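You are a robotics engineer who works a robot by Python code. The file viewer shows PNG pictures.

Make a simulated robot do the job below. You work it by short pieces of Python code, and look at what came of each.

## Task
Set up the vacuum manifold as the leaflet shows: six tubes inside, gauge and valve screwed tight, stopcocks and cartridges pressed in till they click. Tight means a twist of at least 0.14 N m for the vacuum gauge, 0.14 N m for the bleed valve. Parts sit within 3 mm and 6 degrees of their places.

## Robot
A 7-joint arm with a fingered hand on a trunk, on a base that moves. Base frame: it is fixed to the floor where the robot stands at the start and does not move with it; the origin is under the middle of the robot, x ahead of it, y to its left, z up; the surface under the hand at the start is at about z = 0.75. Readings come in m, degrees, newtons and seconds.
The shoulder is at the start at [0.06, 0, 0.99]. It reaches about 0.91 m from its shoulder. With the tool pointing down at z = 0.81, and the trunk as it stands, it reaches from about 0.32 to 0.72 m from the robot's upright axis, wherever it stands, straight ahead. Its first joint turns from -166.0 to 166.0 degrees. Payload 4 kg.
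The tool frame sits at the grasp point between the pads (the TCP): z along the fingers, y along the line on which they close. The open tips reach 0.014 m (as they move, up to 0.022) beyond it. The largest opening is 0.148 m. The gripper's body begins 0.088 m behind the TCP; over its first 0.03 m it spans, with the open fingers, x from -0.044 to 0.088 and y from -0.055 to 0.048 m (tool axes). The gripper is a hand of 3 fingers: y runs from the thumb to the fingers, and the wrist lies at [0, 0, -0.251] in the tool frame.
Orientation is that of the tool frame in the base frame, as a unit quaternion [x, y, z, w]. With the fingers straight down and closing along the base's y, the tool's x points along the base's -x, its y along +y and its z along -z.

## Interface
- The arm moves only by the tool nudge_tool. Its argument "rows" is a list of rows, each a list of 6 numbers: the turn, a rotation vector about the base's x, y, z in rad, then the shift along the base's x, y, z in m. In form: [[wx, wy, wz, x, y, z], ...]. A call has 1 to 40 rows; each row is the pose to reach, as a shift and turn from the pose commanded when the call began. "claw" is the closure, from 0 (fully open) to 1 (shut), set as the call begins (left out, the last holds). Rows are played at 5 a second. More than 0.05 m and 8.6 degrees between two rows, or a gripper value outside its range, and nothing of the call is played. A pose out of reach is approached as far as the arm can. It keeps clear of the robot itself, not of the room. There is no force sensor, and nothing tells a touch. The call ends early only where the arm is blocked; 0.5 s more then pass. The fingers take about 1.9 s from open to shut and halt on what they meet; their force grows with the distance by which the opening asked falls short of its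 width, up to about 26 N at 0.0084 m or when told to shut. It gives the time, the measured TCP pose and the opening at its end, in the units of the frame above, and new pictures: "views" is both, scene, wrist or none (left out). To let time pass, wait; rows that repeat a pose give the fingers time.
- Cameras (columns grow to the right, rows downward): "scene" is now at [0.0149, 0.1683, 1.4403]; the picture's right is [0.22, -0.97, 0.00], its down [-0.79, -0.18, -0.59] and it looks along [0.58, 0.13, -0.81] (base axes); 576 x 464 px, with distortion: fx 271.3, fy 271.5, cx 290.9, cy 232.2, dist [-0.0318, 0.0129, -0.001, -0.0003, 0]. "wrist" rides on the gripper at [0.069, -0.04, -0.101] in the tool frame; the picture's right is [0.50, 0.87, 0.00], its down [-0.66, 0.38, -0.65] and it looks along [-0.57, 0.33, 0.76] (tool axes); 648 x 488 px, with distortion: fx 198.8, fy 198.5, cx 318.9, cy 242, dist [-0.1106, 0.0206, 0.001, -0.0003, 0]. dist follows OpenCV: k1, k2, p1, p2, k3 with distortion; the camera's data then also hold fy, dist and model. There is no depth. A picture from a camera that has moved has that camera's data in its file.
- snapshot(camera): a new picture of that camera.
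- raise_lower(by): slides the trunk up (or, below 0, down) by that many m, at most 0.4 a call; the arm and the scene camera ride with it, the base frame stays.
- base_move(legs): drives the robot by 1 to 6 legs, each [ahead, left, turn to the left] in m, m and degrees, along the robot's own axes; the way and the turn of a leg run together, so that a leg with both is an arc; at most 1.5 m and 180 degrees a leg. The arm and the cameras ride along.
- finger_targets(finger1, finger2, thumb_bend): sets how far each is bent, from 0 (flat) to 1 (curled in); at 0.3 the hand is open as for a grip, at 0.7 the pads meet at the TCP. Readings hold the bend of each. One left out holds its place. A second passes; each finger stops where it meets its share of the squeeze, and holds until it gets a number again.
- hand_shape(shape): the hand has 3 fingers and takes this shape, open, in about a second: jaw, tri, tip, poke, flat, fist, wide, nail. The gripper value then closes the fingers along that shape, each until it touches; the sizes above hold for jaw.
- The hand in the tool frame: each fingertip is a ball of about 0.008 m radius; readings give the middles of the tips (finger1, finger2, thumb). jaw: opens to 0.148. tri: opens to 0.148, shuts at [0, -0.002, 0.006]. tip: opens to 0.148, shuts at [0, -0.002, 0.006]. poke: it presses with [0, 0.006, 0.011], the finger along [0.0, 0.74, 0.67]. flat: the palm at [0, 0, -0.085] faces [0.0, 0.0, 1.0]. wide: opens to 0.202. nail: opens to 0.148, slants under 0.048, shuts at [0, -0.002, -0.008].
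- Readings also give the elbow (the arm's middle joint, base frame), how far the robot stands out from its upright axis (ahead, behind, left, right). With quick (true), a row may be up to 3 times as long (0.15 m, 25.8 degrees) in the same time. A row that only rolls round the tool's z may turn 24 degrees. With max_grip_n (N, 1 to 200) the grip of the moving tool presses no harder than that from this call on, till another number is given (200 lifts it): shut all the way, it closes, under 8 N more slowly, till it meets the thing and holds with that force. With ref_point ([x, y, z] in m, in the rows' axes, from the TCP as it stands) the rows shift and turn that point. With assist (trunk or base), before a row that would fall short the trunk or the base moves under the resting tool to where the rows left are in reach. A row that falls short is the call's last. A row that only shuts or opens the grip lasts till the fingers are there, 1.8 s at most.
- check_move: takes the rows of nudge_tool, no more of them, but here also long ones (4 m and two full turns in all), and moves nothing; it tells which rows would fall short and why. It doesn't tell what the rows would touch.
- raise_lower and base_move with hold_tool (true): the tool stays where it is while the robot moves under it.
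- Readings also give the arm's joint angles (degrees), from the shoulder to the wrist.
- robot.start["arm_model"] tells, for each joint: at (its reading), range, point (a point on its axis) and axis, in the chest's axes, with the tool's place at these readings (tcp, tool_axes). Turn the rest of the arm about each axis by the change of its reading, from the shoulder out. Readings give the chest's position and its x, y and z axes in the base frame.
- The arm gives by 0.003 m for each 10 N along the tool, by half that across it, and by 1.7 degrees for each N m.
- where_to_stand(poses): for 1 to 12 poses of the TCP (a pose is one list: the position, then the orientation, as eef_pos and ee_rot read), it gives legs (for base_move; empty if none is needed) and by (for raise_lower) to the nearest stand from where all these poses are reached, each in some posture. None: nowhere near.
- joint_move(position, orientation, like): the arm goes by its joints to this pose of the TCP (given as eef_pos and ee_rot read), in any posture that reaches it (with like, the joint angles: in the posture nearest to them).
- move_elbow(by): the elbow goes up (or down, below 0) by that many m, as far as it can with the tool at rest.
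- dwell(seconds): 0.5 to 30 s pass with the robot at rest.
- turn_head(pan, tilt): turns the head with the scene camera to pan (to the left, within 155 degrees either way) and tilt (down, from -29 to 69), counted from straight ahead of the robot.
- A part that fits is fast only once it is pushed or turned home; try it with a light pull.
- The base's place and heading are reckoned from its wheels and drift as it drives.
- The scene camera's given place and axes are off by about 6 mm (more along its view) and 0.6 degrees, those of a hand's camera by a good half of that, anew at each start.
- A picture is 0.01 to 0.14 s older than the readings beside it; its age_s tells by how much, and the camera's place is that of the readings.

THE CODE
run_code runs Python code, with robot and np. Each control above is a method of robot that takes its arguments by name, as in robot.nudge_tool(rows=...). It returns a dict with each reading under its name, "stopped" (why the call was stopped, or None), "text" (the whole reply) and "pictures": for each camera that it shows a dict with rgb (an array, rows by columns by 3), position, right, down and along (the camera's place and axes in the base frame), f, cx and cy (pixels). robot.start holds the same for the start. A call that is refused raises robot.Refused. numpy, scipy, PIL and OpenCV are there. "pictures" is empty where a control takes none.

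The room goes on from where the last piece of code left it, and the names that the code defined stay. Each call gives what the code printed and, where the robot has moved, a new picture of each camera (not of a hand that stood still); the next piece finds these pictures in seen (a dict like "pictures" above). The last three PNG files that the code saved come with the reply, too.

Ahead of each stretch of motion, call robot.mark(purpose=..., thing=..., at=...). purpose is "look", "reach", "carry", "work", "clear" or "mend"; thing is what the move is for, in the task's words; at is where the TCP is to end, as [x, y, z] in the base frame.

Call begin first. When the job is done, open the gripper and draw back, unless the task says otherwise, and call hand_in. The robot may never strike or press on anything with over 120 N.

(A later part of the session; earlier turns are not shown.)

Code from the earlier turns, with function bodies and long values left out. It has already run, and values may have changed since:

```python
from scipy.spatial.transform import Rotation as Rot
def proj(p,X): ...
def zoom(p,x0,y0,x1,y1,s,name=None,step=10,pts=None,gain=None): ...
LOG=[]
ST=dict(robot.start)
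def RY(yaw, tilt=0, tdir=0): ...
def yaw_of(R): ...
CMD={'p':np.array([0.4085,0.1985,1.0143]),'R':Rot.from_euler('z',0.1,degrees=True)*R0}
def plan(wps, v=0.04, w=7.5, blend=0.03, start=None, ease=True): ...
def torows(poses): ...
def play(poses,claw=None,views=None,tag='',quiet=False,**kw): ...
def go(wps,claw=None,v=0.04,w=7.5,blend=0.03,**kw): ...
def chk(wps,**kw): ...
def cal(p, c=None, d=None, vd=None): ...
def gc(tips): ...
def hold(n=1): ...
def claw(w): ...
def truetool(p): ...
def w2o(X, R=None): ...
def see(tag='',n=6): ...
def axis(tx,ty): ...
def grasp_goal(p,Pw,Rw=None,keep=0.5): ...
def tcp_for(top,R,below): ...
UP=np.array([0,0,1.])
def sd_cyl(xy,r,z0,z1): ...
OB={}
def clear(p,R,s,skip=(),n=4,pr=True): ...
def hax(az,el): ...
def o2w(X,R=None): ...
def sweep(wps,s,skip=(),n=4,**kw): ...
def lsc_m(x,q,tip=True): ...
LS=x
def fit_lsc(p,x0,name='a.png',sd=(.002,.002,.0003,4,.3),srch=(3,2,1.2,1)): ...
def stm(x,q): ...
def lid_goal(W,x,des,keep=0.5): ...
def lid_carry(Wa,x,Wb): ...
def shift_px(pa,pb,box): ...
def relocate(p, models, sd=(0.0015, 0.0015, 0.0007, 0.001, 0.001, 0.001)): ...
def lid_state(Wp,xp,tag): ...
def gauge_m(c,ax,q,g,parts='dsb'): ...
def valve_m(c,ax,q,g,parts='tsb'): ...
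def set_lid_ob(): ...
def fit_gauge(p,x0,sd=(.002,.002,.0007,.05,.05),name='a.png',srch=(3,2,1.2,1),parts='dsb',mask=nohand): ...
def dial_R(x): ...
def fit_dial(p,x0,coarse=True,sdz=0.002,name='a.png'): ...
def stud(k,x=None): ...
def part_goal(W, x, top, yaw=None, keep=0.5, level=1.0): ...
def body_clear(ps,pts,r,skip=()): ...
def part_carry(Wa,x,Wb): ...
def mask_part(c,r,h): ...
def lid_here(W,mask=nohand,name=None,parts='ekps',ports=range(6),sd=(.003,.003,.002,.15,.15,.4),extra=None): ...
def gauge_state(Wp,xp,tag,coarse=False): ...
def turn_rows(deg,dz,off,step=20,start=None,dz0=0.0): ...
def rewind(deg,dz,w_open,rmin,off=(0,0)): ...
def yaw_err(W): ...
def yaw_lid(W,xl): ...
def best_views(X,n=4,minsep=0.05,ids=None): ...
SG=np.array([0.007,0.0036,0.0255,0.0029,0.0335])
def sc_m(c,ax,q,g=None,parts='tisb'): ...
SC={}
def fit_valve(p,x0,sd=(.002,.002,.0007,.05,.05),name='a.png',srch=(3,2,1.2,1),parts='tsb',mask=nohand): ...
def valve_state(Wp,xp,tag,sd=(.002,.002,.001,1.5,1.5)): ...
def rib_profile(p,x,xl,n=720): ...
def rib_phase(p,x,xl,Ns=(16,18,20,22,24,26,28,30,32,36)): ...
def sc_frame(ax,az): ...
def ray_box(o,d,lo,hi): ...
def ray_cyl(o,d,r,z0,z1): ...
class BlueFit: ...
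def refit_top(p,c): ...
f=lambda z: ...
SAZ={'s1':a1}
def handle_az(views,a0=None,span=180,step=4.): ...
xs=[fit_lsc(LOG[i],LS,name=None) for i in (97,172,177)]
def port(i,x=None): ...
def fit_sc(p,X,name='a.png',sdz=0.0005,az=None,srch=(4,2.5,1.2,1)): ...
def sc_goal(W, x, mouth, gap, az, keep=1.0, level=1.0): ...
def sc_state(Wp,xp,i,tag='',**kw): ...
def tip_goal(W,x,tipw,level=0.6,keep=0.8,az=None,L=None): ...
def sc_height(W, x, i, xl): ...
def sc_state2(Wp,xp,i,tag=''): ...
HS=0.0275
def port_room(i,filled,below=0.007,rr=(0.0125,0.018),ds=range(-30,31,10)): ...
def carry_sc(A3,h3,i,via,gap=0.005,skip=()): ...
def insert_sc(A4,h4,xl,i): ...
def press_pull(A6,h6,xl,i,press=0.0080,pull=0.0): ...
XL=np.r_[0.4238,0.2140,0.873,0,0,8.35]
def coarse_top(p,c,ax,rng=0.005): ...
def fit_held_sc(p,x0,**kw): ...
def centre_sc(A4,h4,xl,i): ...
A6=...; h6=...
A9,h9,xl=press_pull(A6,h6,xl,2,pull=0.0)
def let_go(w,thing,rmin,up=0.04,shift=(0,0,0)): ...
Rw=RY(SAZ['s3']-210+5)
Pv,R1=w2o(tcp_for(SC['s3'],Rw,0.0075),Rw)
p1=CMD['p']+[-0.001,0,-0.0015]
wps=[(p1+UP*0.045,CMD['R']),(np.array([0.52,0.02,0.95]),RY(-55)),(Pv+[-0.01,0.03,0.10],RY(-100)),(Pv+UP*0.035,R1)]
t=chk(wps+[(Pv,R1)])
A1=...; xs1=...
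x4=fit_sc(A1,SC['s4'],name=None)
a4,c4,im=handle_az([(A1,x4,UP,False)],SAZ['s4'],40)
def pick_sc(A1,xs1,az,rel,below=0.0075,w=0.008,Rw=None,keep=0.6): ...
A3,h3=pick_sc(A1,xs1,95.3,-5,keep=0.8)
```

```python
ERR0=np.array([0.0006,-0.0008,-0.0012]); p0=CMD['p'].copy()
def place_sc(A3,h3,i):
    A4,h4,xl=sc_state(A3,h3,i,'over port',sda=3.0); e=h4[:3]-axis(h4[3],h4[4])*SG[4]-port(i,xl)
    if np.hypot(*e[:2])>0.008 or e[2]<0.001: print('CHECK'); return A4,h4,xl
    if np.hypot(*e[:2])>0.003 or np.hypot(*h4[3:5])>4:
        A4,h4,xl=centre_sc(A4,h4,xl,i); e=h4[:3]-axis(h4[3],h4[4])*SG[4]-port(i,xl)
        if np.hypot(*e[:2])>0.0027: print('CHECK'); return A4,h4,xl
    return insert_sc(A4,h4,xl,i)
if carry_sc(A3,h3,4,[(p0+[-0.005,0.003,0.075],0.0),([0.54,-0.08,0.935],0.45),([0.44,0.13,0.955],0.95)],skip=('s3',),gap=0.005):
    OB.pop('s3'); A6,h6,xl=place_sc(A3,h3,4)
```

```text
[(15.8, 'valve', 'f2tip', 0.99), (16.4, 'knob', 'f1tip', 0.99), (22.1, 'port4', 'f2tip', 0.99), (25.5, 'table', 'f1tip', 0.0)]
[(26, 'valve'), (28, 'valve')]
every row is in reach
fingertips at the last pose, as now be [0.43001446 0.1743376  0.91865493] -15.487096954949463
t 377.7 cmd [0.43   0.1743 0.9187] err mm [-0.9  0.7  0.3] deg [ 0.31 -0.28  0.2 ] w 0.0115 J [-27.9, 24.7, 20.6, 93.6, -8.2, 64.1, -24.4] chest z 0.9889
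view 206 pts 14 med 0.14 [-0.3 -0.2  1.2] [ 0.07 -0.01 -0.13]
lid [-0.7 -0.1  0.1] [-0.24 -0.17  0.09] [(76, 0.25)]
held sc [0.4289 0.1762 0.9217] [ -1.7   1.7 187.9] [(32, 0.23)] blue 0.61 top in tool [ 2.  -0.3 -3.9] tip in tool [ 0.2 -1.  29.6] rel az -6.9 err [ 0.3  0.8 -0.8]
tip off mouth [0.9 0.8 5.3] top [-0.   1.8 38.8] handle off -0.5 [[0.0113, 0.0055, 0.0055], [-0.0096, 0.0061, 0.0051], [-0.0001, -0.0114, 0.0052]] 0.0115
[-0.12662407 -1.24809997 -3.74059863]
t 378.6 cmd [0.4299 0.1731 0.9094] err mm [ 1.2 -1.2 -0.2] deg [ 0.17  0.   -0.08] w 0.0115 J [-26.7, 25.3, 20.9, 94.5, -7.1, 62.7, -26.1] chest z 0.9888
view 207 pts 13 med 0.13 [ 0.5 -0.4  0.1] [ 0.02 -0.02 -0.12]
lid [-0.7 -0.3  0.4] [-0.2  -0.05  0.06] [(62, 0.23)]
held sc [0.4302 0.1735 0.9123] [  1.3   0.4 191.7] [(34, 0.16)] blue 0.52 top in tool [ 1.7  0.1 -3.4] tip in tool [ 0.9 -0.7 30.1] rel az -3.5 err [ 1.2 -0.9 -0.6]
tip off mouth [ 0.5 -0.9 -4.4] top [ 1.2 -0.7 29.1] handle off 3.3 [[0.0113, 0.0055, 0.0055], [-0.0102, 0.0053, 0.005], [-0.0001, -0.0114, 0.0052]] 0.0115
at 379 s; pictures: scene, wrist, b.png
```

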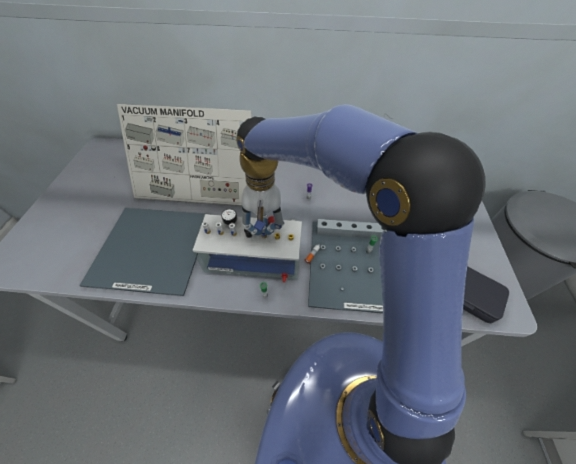

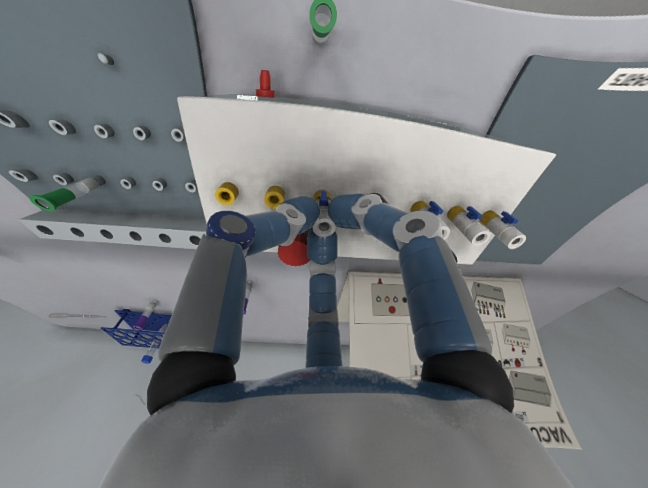

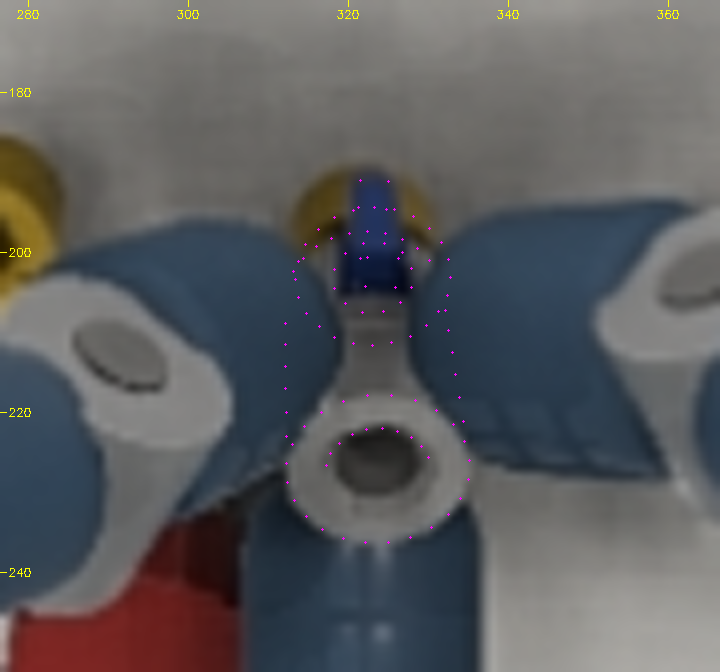

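```python
def press_pull(A6,h6,xl,i,press=0.0080,pull=0.0,dyaw=0.0):
    d=(h6[:3]-port(i,xl)); lat=-np.r_[np.clip((d[:2]-[0.0006,0])*0.6,-0.001,0.001),0]; dz=d[2]-0.029
    p0=CMD['p']+lat-UP*dz; R=Rot.from_euler('z',dyaw,degrees=True)*CMD['R']
    robot.mark(purpose='work',thing='stopcock',at=(p0-UP*press).tolist())
    play([(p0-UP*press*0.1,R),(p0-UP*press*0.55,R),(p0-UP*press,R)])
    play([(p0-UP*press*0.4,R),(p0+UP*pull,R)])
    return sc_state2(A6,h6,i,'pulled')
A9,h9,xl=press_pull(A6,h6,xl,4,pull=0.0,dyaw=-1.7)
```

```text
t 379.5 cmd [0.4295 0.1735 0.9013] err mm [ 0.3 -2.5  4.7] deg [ 0.24 -0.12  0.11] w 0.012 J [-27.0, 25.3, 20.5, 95.2, -7.0, 61.8, -24.5] chest z 0.9892
t 380.1 cmd [0.4295 0.1735 0.9093] err mm [-0.2 -2.1 -2. ] deg [ 0.12 -0.1   0.11] w 0.0121 J [-26.9, 25.1, 20.6, 94.9, -6.9, 62.4, -24.7] chest z 0.9887
view 208 pts 13 med 0.11 [-0.2 -0.4 -0.2] [ 0.1   0.01 -0.18]
lid [-0.8  0.6  1.1] [-0.93 -0.08  0.01] [(55, 0.14)]
held sc [0.4279 0.1738 0.9127] [ -2.3   1.5 190.4] [(29, 0.21)] blue 0.50 top in tool [ 3.1  0.  -4.9] tip in tool [ 0.1 -0.7 28.5] rel az -3.3 err [ 0.5 -1.3 -1.6]
port [-0.9  0.8  1.8] top [-0.8 -1.3 28.2] handle off 2.0 height (np.float64(26.3), np.float64(2.33), np.float64(25.25)) [[0.0113, 0.0055, 0.0055], [-0.0102, 0.006, 0.005], [0.0001, -0.0117, 0.0051]] 0.0121
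at 380 s; pictures: scene, wrist, b.png
```

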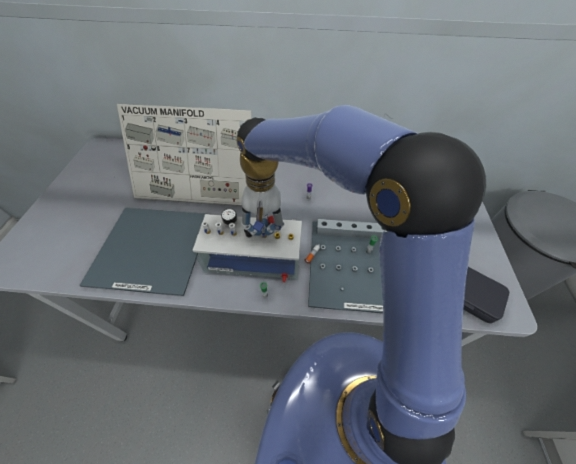

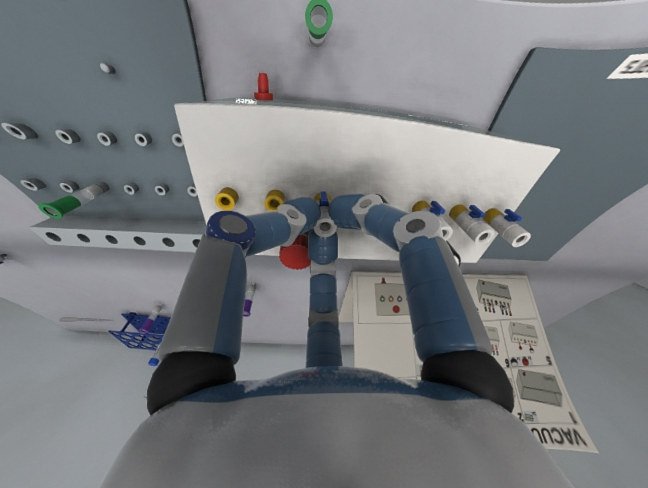

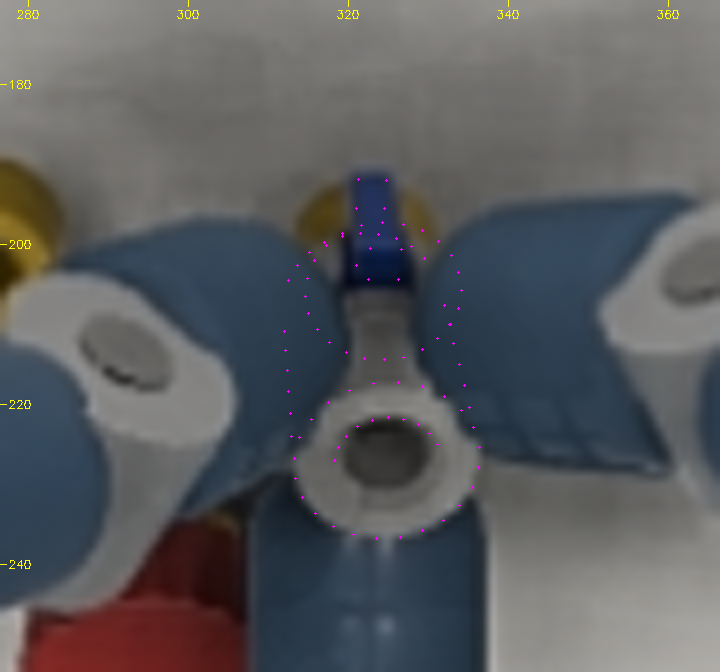

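```python
OB['t4']=sd_cyl(port(4)[:2],0.007,0.88,port(4)[2]+HS); OB['s4']=sd_cyl(SC['s4'][:2],0.0075,0.75,0.786)
Rw=RY(348-210-360,5,-20); Pv,R1=w2o(tcp_for(SC['s4'],Rw,0.0075),Rw)
p1=CMD['p']+[0,0,-0.002]
wps=[(p1+UP*0.045,CMD['R']),(np.array([0.53,-0.03,0.95]),RY(-95)),(np.array([0.65,-0.27,0.91]),RY(-180,3,-20)),(Pv+[-0.004,0.002,0.07],R1),(Pv+UP*0.035,R1)]
t=chk(wps+[(Pv,R1)]); print(t[:400])
if t.startswith('every') and let_go(0.027,'stopcock',0.0163,shift=(0,0,-0.002)):
    sweep(wps,0.021,skip=('t4',))
    robot.mark(purpose='reach',thing='stopcock',at=Pv.tolist())
    go(wps)
    A1=see('over s4'); xs1=fit_sc(A1,SC['s4']); a,cst,im=handle_az([(A1,xs1,UP,False)],348,30); print(a,cst)
```

```text
would fall short: row 27, 28, 29, 30, 31, 32 (row 27: joint 7 at its end (1 is at the shoulder); short by 0.004 m and 64.0 degrees; another posture of the arm reaches the last pose; with assist the robot looks for a place from which the rows are in reach)
fingertips at the last pose, as now bent (base frame): [[0.723, -0.392, 0.779], [0.707, -0.378, 0.777], [0.726, -0.372, 0.778]]
at 380 s; pictures: scene, wrist
```

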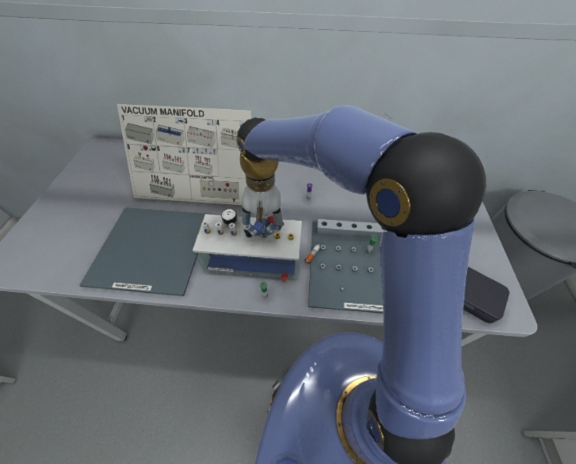

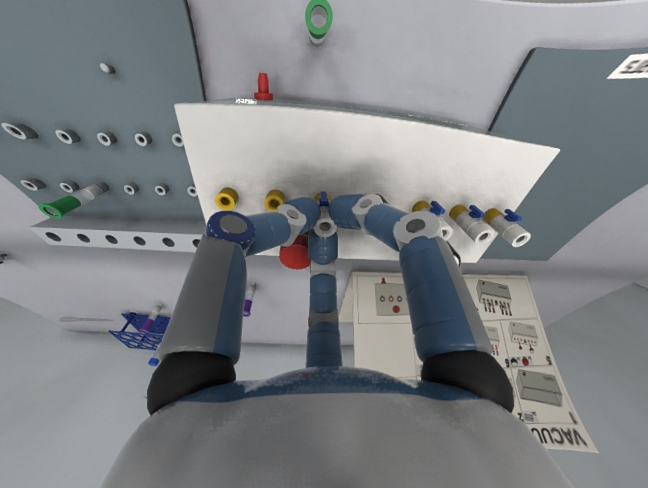

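```python
def unwrap_rows(rows):
    out=[]; prev=np.zeros(3)
    for r in rows:
        rv=np.array(r[:3]); n=np.linalg.norm(rv)
        if n>1e-6:
            c=[rv,rv-2*np.pi*rv/n]; rv=min(c,key=lambda v:np.linalg.norm(v-prev))
        prev=rv; out.append(list(map(float,np.r_[rv,r[3:]])))
    return out
def chk(wps,**kw):
    ps=plan(wps,**kw)
    if len(ps)>40: ps=[ps[int(i)] for i in np.linspace(0,len(ps)-1,40)]
    return robot.check_move(rows=unwrap_rows(torows(ps)))['text']
t=chk(wps+[(Pv,R1)]); print(t[:400])
if t.startswith('every') and let_go(0.027,'stopcock',0.0163,shift=(0,0,-0.002)):
    sweep(wps,0.021,skip=('t4',))
    robot.mark(purpose='reach',thing='stopcock',at=Pv.tolist())
    ps=plan(wps); print(len(ps)); play(ps)
    A1=see('over s4'); xs1=fit_sc(A1,SC['s4']); a,cst,im=handle_az([(A1,xs1,UP,False)],348,30); print(a,cst)
```

```text
every row is in reach
fingertips at the last pose, as now bent (base frame): [[0.723, -0.392, 0.779], [0.707, -0.378, 0.777], [0.726, -0.372, 0.778]]
let go [[0.0186, 0.01, 0.0062], [-0.0171, 0.0092, 0.0046], [0.0002, -0.0215, 0.0058]] 0.0207
[(7.7, 'valve', 'f2tip', 0.0), (10.1, 'knob', 'f1tip', 0.0), (18.6, 'port5', 'thtip', 0.0), (19.5, 'port4', 'f2tip', 0.0)]
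31
t 388.1 cmd [ 0.7181 -0.3788  0.8191] err mm [ 1.2 -0.8 -0.4] deg [-0.34  0.33  0.27] w 0.027 J [12.5, 67.1, -24.4, 35.2, 22.9, 75.6, 105.3] chest z 0.9889
view 209 no points
sc [ 0.7219 -0.378   0.7859] [(52, 0.24)] in tool [-1.6  1.8 33. ] err [ 0.5 -0.1 -0.1]
350.6063234391741 0.31356520799360527
at 388 s; pictures: scene, wrist, a.png
```

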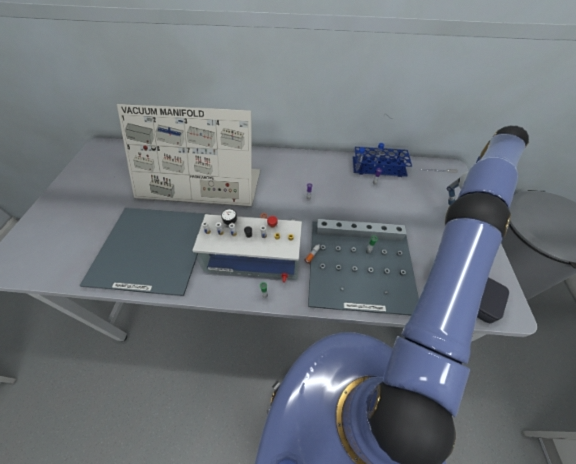

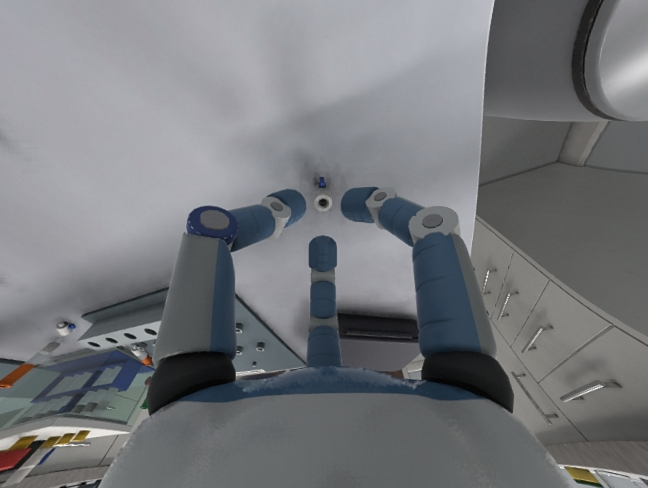

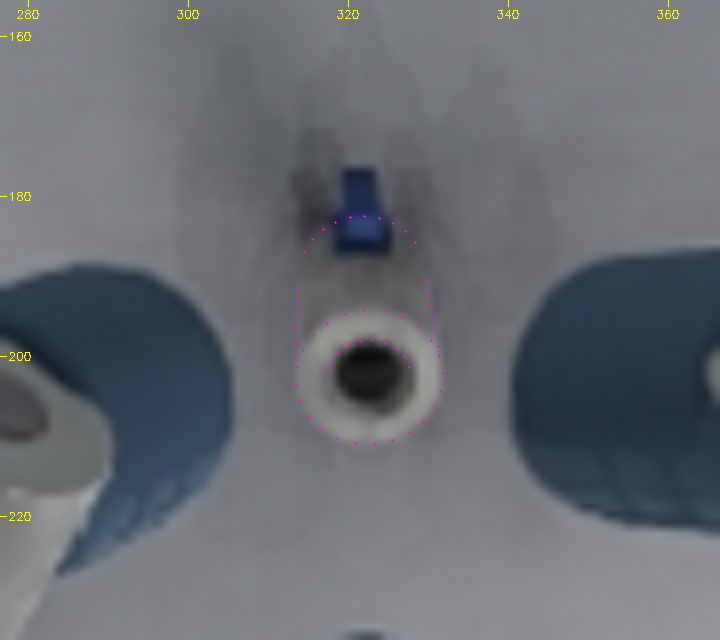

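```python
A3,h3=pick_sc(A1,xs1,350.3,0,Rw=truetool(A1)[1],keep=0.7)
```

```text
t 389.2 cmd [ 0.7175 -0.3793  0.7837] err mm [-0.1 -0.3 -1.1] deg [-0.29  0.44  0.27] w 0.027 J [12.2, 68.5, -23.9, 39.0, 23.2, 70.8, 104.2] chest z 0.9896
view 210 no points
sc [ 0.7221 -0.3769  0.7861] [(48, 0.13)] in tool [ 1.8 -1.8 -3. ] err [-1.  -0.1 -0.7]
miss [ 0.7 -1.8 -0.8]
t 389.6 cmd [ 0.7191 -0.3784  0.7845] err mm [ 0.6 -1.7 -0. ] deg [-0.34  0.33  0.27] w 0.027 J [12.3, 69.0, -23.9, 37.7, 23.2, 71.4, 104.6] chest z 0.9895
view 211 no points
sc [ 0.722  -0.3771  0.7862] [(53, 0.14)] in tool [ 0.1  0.3 -1.4] err [-0.2 -0.8  0.3]
miss [-1.   0.3  0.7]
handle 350.3 0.48
t 390.9 cmd [ 0.7191 -0.3784  0.7845] err mm [ 0.4 -1.6 -0.2] deg [-0.23  0.29  0.38] w 0.0129 J [12.3, 69.0, -23.9, 37.7, 23.2, 71.4, 104.6] chest z 0.9895
[[0.01, 0.0056, 0.0055], [-0.0105, 0.005, 0.0051], [0.0003, -0.0124, 0.0046]] (array([-7.78209152e-05, -5.82785396e-04]), np.float64(0.011823252921626623)) 0.0129
view 212 no points
held sc [ 0.7235 -0.3774  0.7874] [ -2.7   2.6 350.7] [(30, 0.15)] blue 1.66 top in tool [ 1.7 -0.7 -2.6] tip in tool [ 1.3  0.2 30.9] rel az 2.2 err [-0.4 -0.7  0.1]
at 391 s; pictures: scene, wrist, a.png, b.png
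```

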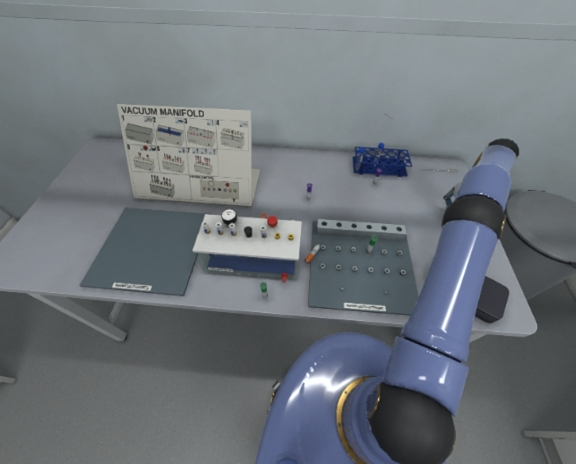

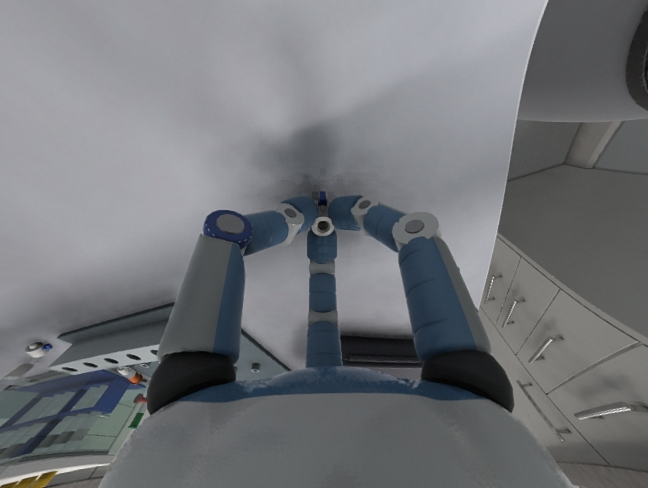

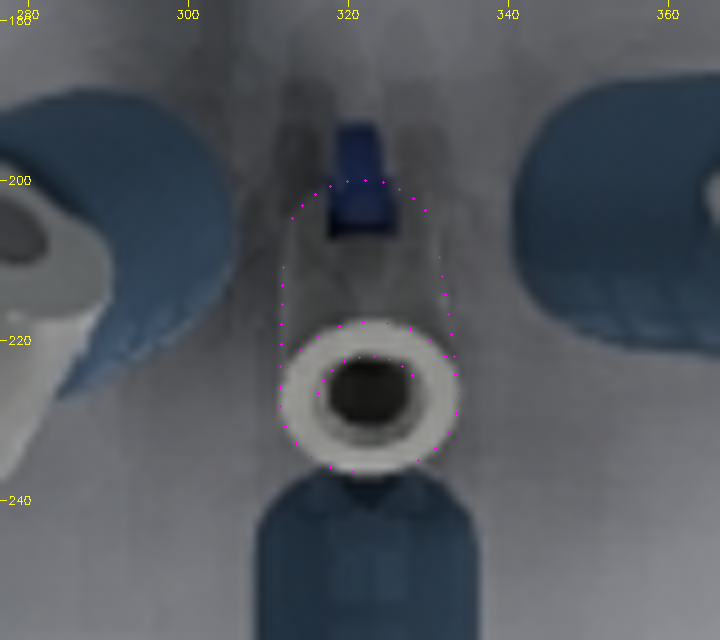

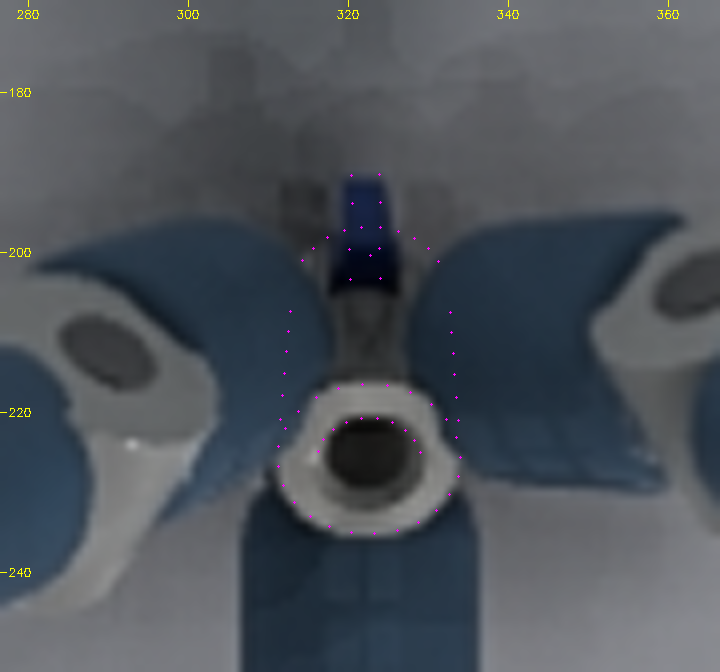

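```python
pc,R=sc_goal(A3,h3,port(5),0.005,XL[5]+180,keep=0.0); pc=pc-ERR0; print(pc,yaw_of(R))
p0=CMD['p'].copy()
wps=[(p0+[-0.006,0.002,0.06],RY(-215,5,-20)),(np.array([0.63,-0.25,0.91]),RY(-160,2,-20)),(np.array([0.52,-0.04,0.945]),RY(-90)),(pc+[0.005,-0.03,0.04],RY(-35)),(pc+UP*0.026,R),(pc,R,0.012)]
sweep(wps,0.0125,skip=('s4',)); print(sorted(body_clear(plan(wps,v=0.01,w=2)[8:-4],np.array([[0,0,0.022]]),0.012,skip=('s4','port5')))[:2]); t=chk(wps); print(t[:100])
if t.startswith('every'):
    robot.mark(purpose='carry',thing='stopcock',at=pc.tolist()); go(wps); OB.pop('s4')
    A6,h6,xl=place_sc(A3,h3,5)
```

```text
[0.43513444 0.13927393 0.91972259] -24.649230469542903
[(7.3, 't4', 'f1tip', 0.99), (15.5, 'valve', 'f2tip', 0.99), (23.0, 'port5', 'f2tip', 0.99), (24.1, 'table', 'f2tip', 0.0)]
[(33, 't4'), (37, 'port6')]
every row is in reach
fingertips at the last pose, as now bent (base frame): [[0.429, 0.148, 0.914],
t 397.6 cmd [0.4351 0.1393 0.9197] err mm [ 2.2 -0.3  1.3] deg [ 0.52 -0.07  0.06] w 0.0122 J [-24.9, 22.0, 19.3, 96.8, -7.3, 64.3, -19.4] chest z 0.9896
view 213 pts 16 med 0.18 [ 1.4 -0.4  0.4] [-0.01 -0.03 -0.21]
lid [-0.2 -0.7  0. ] [-0.23 -0.   -0.05] [(112, 0.28)]
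held sc [0.4348 0.1394 0.9239] [ -3.3   1.8 187.6] [(26, 0.21)] blue 1.03 top in tool [ 2.8 -1.1 -3.4] tip in tool [-0.  -0.4 30. ] rel az 2.0 err [ 1.8 -1.1  0.7]
tip off mouth [ 2.3 -0.5  7.4] top [ 0.4  0.6 40.8] handle off -0.7 [[0.0113, 0.005, 0.0048], [-0.0105, 0.005, 0.0051], [0.0003, -0.0124, 0.0046]] 0.0122
[-0.56484603 -0.42756325 -5.48640505]
t 398.6 cmd [0.4346 0.1388 0.9087] err mm [ 1.6 -1.2 -0.9] deg [ 0.25 -0.69  0.35] w 0.0122 J [-23.9, 23.3, 19.6, 97.5, -6.3, 63.2, -21.3] chest z 0.9896
view 214 pts 14 med 0.17 [-0.4  0.5 -1.1] [ 0.08  0.02 -0.12]
lid [-0.3 -0.4  0.1] [-0.24  0.07  0.04] [(77, 0.23)]
held sc [0.4347 0.1391 0.9107] [ -1.5   1.1 189.6] [(29, 0.13)] blue 0.52 top in tool [ 2.4 -0.6 -2.8] tip in tool [-0.3 -0.  30.6] rel az 3.1 err [ 1.6 -1.1 -0.9]
tip off mouth [ 1.1 -0.7 -5.8] top [ 0.2 -0.1 27.7] handle off 1.2 [[0.0113, 0.005, 0.0048], [-0.0105, 0.005, 0.0051], [0.0003, -0.0124, 0.0046]] 0.0122
at 399 s; pictures: scene, wrist, b.png
```

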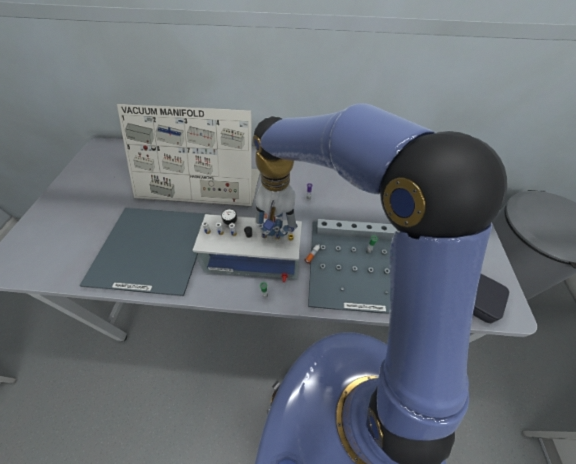

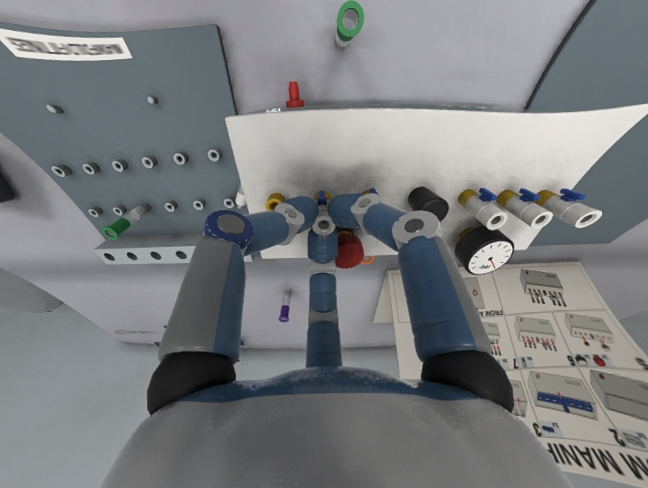

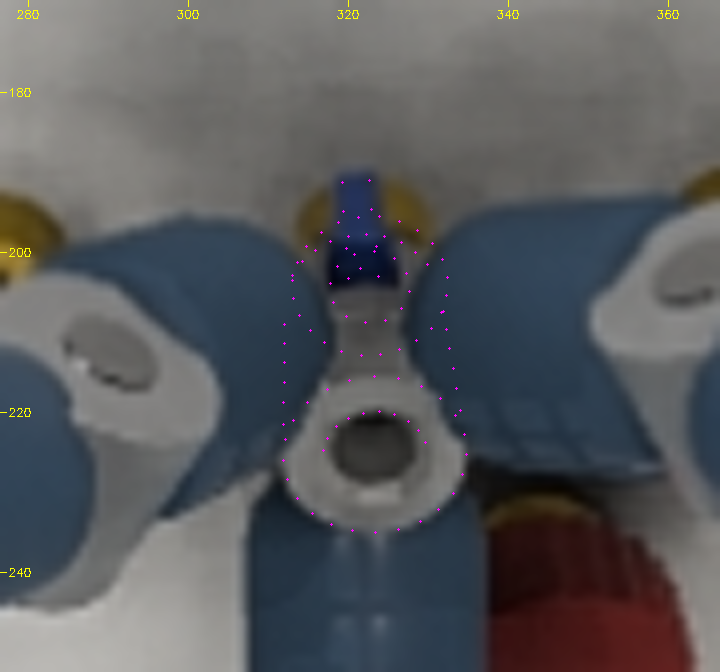

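```python
A9,h9,xl=press_pull(A6,h6,xl,5,pull=-0.0003,dyaw=-0.5)
```

```text
t 399.6 cmd [0.4348 0.1389 0.9021] err mm [-1.  -1.1  3.4] deg [ 0.35 -0.14  0.13] w 0.0122 J [-23.8, 23.7, 19.5, 97.4, -6.1, 63.0, -21.0] chest z 0.989
t 400.3 cmd [0.4348 0.1389 0.9098] err mm [-0.2 -0.4 -2.9] deg [ 0.23 -0.11  0.13] w 0.0124 J [-23.8, 23.4, 19.6, 97.3, -6.0, 63.4, -21.1] chest z 0.9888
view 215 pts 14 med 0.19 [-0.2 -0.5  0.1] [ 0.03 -0.02 -0.11]
lid [-0.5 -0.   0.2] [-0.35  0.13 -0.06] [(81, 0.25)]
held sc [0.4346 0.1393 0.9094] [1.800e+00 1.000e-01 1.907e+02] [(28, 0.13)] blue 0.59 top in tool [ 1.9 -0.2 -2.1] tip in tool [ 1.   0.3 31.4] rel az 4.7 err [ 0.7 -1.1 -2.5]
port [-0.6  0.   0.6] top [ 0.4 -0.2 26.1] handle off 2.4 height (np.float64(26.6), np.float64(0.66), np.float64(26.0)) [[0.0108, 0.007, 0.0047], [-0.0105, 0.005, 0.0051], [0.0003, -0.0124, 0.0046]] 0.0124
at 400 s; pictures: scene, wrist, b.png
```

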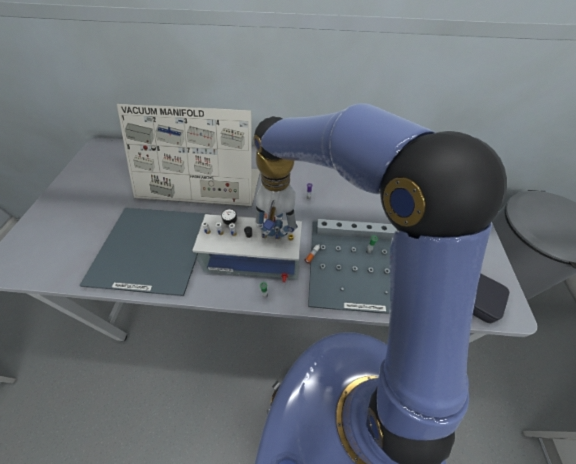

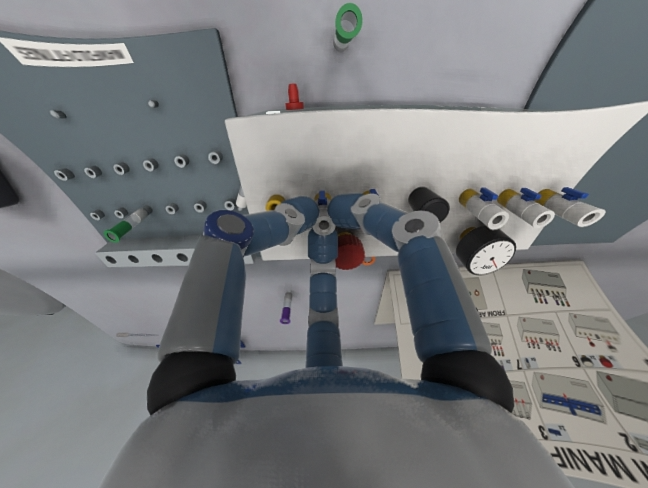

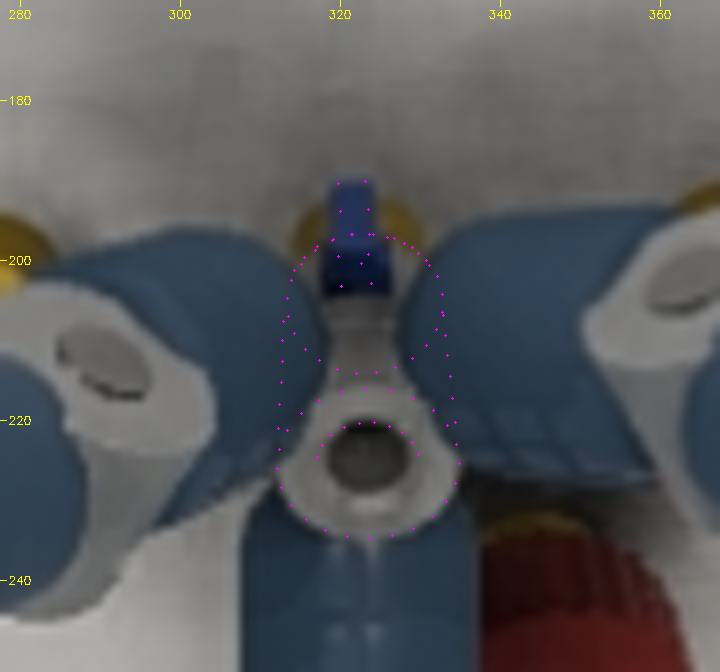

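```python
OB['t5']=sd_cyl(port(5)[:2],0.007,0.88,port(5)[2]+HS)
for i in (94,95,96,97):
    tp,tR=truetool(LOG[i]); print(i,tp.round(4),round(yaw_of(tR),1),tR.apply([0,0,1]).round(3))
def J_ins(mouth,head,lean,depth,a0=0.0105,y0=-0.007,tilt=0):
    # tool pose with the part upright; head: heading of the fingers; lean: wrist above the horizontal
    h=hax(head,0); y=np.cross(h,UP); Rh=Rot.from_matrix(np.array([UP,y,h]).T); R=Rot.from_rotvec(-y*np.radians(lean+tilt))*Rh
    if R.apply([0,0,1])[2]>0: R=Rot.from_rotvec(y*np.radians(lean+tilt))*Rh
    P=np.array(mouth)+UP*(SG[4]-depth-a0); return P-R.apply([0,y0,0.0058]),R
for head in (98,85,73):
    for lean in (0,6,12):
        P,R=J_ins(port(6),head,lean,0.003); print(head,lean,clear(P,R,[0.0085,0.0085,0.021],pr=False)[:3])
for head in (98,85,73):
    P,R=w2o(*J_ins(port(6),head,8,0.003)); r=robot.where_to_stand(poses=[list(map(float,np.r_[P,R.as_quat()]))]); print(head,r['text'][:200])
```

```text
94 [0.5624 0.0823 0.7847] -161.3 [-0.002 -0.004 -1.   ]
95 [0.5612 0.0796 0.7735] -161.4 [-0.002 -0.005 -1.   ]
96 [0.5684 0.1008 0.7744] -161.4 [-0.005 -0.007 -1.   ]
97 [0.5756 0.1195 0.8251] -161.4 [ 0.    -0.004 -1.   ]
98 0 [(-6.4, 'lid', 'f2mid'), (2.5, 'port6', 'f2tip'), (3.1, 'chamber', 'f2mid')]
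98 6 [(-2.8, 'lid', 'f2mid'), (3.3, 'port6', 'f2tip'), (7.2, 'chamber', 'f2mid')]
98 12 [(0.9, 'lid', 'f2tip'), (4.0, 'port6', 'f2tip'), (10.7, 'chamber', 'f2mid')]
85 0 [(-3.9, 'lid', 'f2mid'), (2.5, 'port6', 'f2tip'), (5.0, 'chamber', 'f2mid')]
85 6 [(-1.4, 'lid', 'f2mid'), (3.3, 'port6', 'f2tip'), (8.6, 'chamber', 'f2mid')]
85 12 [(1.5, 'lid', 'f2tip'), (4.0, 'port6', 'f2tip'), (11.8, 'chamber', 'f2tip')]
73 0 [(-3.4, 'lid', 'f2tip'), (2.5, 'port6', 'f2tip'), (6.1, 'chamber', 'f2mid')]
73 6 [(-0.6, 'lid', 'f2tip'), (3.3, 'port6', 'f2tip'), (9.5, 'chamber', 'f2tip')]
73 12 [(2.4, 'lid', 'f2mid'), (4.0, 'port6', 'f2tip'), (12.3, 'chamber', 'f2tip')]
98 legs: []
by: 0.0
85 legs: []
by: 0.0
73 legs: []
by: 0.0
at 400 s; pictures: scene, wrist
```

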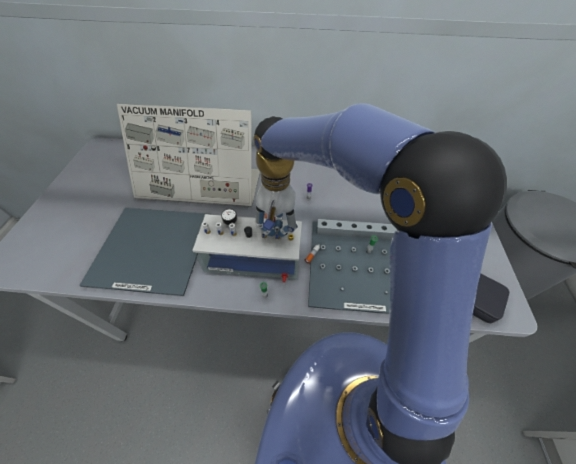

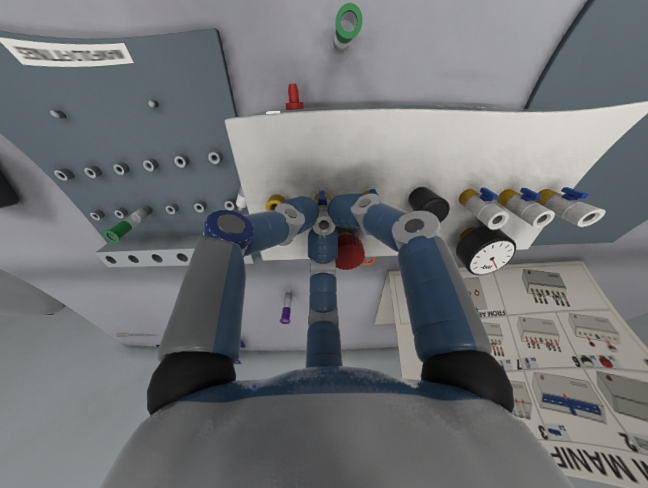

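```python
LS[:5]=np.mean([x for x in xs],0); print(LS[:5])
Tl=hax(LS[3],0); Cl=LS[:3]-Tl*0.0127
Rw=RY(LS[3]-240); Ps=np.r_[(Cl-hax(LS[3]-90,0)*0.003)[:2],0.7735]
print(clear(Ps,Rw,0.012,skip=('lyingSC',),pr=False)[:4])
# where it should end, and the side grip there
C2=Cl+[0.030,0.002,0]; AZ2=LS[3]-30
def J_pose(top,az,lean=9,roll=4,a0=0.0105,y0=-0.012,dz=0.0):
    T=hax(az,0); y=hax(az-90,0); R=Rot.from_matrix(np.array([T,y,-UP]).T)
    R=Rot.from_rotvec(-y*np.radians(lean))*R
    if R.apply([0,0,1])@T>0: R=Rot.from_rotvec(y*np.radians(2*lean))*R
    Rr=Rot.from_rotvec(T*np.radians(roll)); R=Rr*R if (Rr*R).apply([0,-1,0])[2]>0 else Rr.inv()*R
    P=np.array(top)-T*a0-R.apply([0,y0,0.0058]); low=min((P+R.apply([0.007*k,0.004,0.0058]))[2] for k in(1,-1))
    P[2]+=0.7514+0.0072+dz-low; return P,R
Pj,Rj=J_pose(C2+hax(AZ2,0)*0.0127,AZ2); print(Pj,Rj.apply([0,0,1]).round(3),clear(Pj,Rj,[0.0085,0.0085,0.03],skip=('lyingSC','table'),pr=False)[:4])
Pv,R1=w2o(Ps,Rw); p1=CMD['p']+[0,0,-0.0012]
wps=[(p1+UP*0.04,CMD['R']),(np.array([0.55,0.125,0.935]),RY(-70)),(Pv+[0.005,-0.003,0.09],R1),(Pv+UP*0.028,R1)]
sweep(wps,0.021,skip=('t5',)); t=chk(wps+[(Pv,R1)]); print(t[:100])
```

```text
[  0.56730753   0.14523611   0.75871778 141.01998034  -0.49576596]
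[(8.2, 'table', 'f1tip'), (21.9, 'chamber', 'thmid'), (26.8, 'lid', 'palm'), (37.3, 'block', 'f2mid')]
[0.61761269 0.14658491 0.76568604] [-0.008 -0.171 -0.985] [(22.9, 'o1', 'cam'), (35.3, 'p1', 'f2mid'), (46.2, 'chamber', 'cam'), (48.1, 'lid', 'cam')]
[(2.1, 't4', 'f1tip', 0.0), (8.1, 'valve', 'f2tip', 0.0), (15.3, 'chamber', 'thmid', 0.98), (18.6, 'lid', 'thmid', 0.92)]
every row is in reach
fingertips at the last pose, as now bent (base frame): [[0.582, 0.142, 0.767],
at 400 s; pictures: scene, wrist
```

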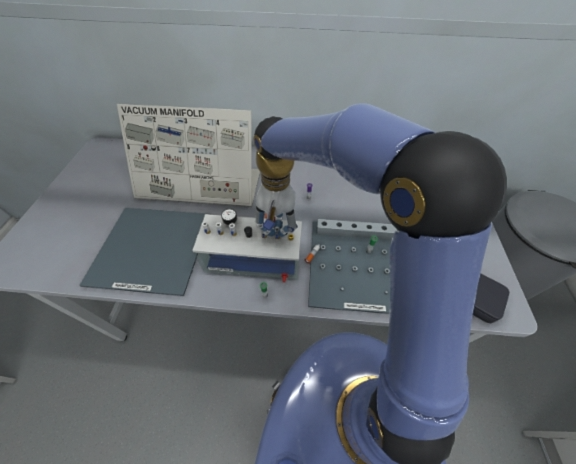

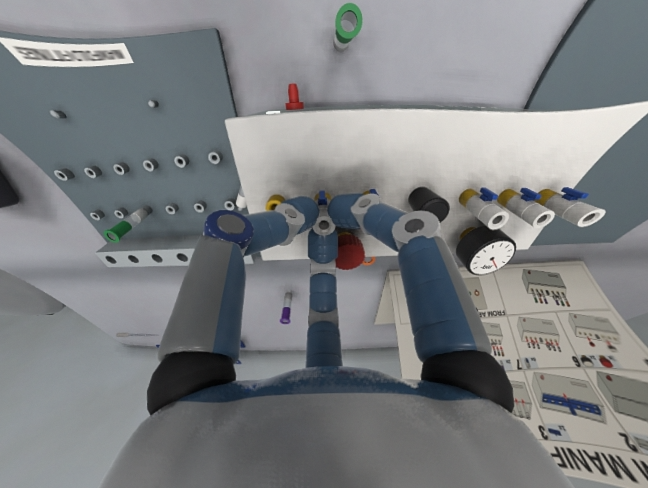

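```python
if let_go(0.026,'stopcock',0.0163,shift=(0,0,-0.0012)):
    robot.mark(purpose='reach',thing='stopcock lying on its side',at=Pv.tolist())
    go(wps)
    B1=see('over lying SC'); ls1=fit_lsc(B1,LS)
```

```text
let go [[0.0178, 0.0099, 0.0058], [-0.018, 0.0107, 0.006], [0.0003, -0.0196, 0.0058]] 0.0203
t 404.8 cmd [0.5745 0.1333 0.8015] err mm [-2.4  0.3 -0.6] deg [-0.11 -0.4   0.09] w 0.0272 J [-31.0, 45.7, -0.4, 77.5, 0.1, 56.4, 39.6] chest z 0.9893
view 216 pts 3 med 0.14 [-0.4  0.9  0.2] [-0.01 -0.01  0.  ]
SC [  0.5676   0.1456   0.7589 140.6501  -0.5145] [(20, 0.24)]
at 405 s; pictures: scene, wrist, a.png
```

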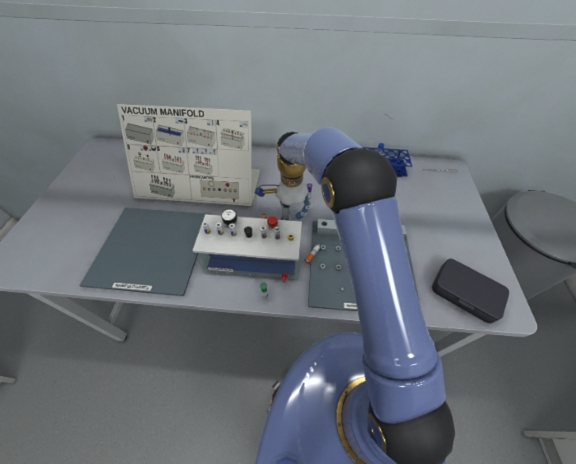

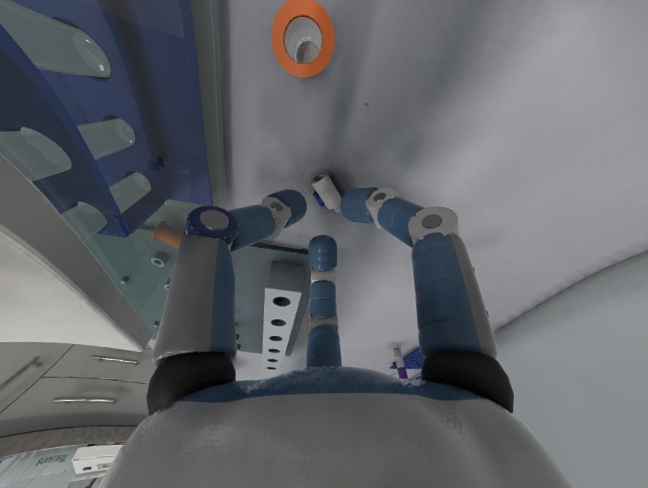

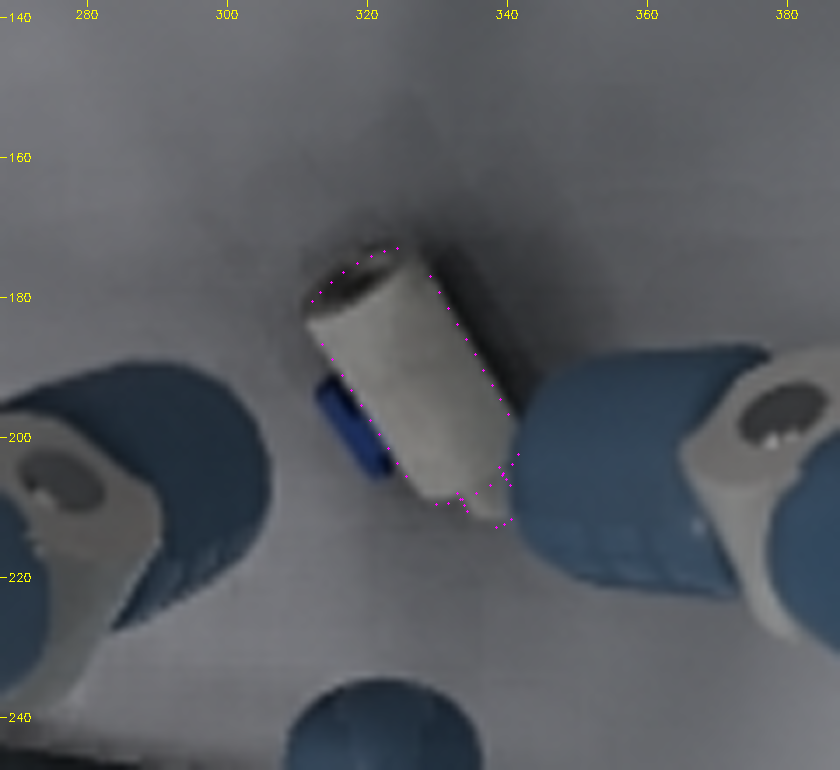

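```python
Cl=ls1[:3]-hax(ls1[3],0)*0.0127; Rw=RY(ls1[3]-240); Ps=np.r_[(Cl-hax(ls1[3]-90,0)*0.003)[:2],0.7735]
pc,R=grasp_goal(B1,Ps,Rw,keep=0.6)
robot.mark(purpose='reach',thing='stopcock lying on its side',at=pc.tolist())
go([(pc+UP*0.012,R),(pc,R)],v=0.008,blend=0.004,claw=claw(0.007),max_grip_n=200)
B2=see('on lying SC'); tp,tR=truetool(B2); print(tp.round(4),((tp-Ps)*1000).round(1),ST['fingertips'])
uv=proj(cal(B2),Cl)[0]; zoom(B2,uv[0]-60,uv[1]-55,uv[0]+60,uv[1]+55,7,'a.png',20,pts=proj(cal(B2),lsc_m(np.r_[ls1,LS[5:9]],cal(B2))[0]));
```

```text
t 406.1 cmd [0.5755 0.1344 0.7737] err mm [ 0.1 -0.8  1.2] deg [-0.23 -0.34  0.06] w 0.0095 J [-31.0, 48.8, -0.5, 76.6, 0.3, 54.7, 39.9] chest z 0.9893
view 217 pts 2 med 0.07 [-0.5  0.1  0.2] [-0.01  0.   -0.01]
[0.5767 0.1347 0.7752] [ 1.1 -0.5  1.7] [[0.0056, 0.0034, 0.0036], [-0.0063, 0.0033, 0.0033], [-0.0005, -0.0081, 0.0024]]
at 406 s; pictures: scene, wrist, a.png
```

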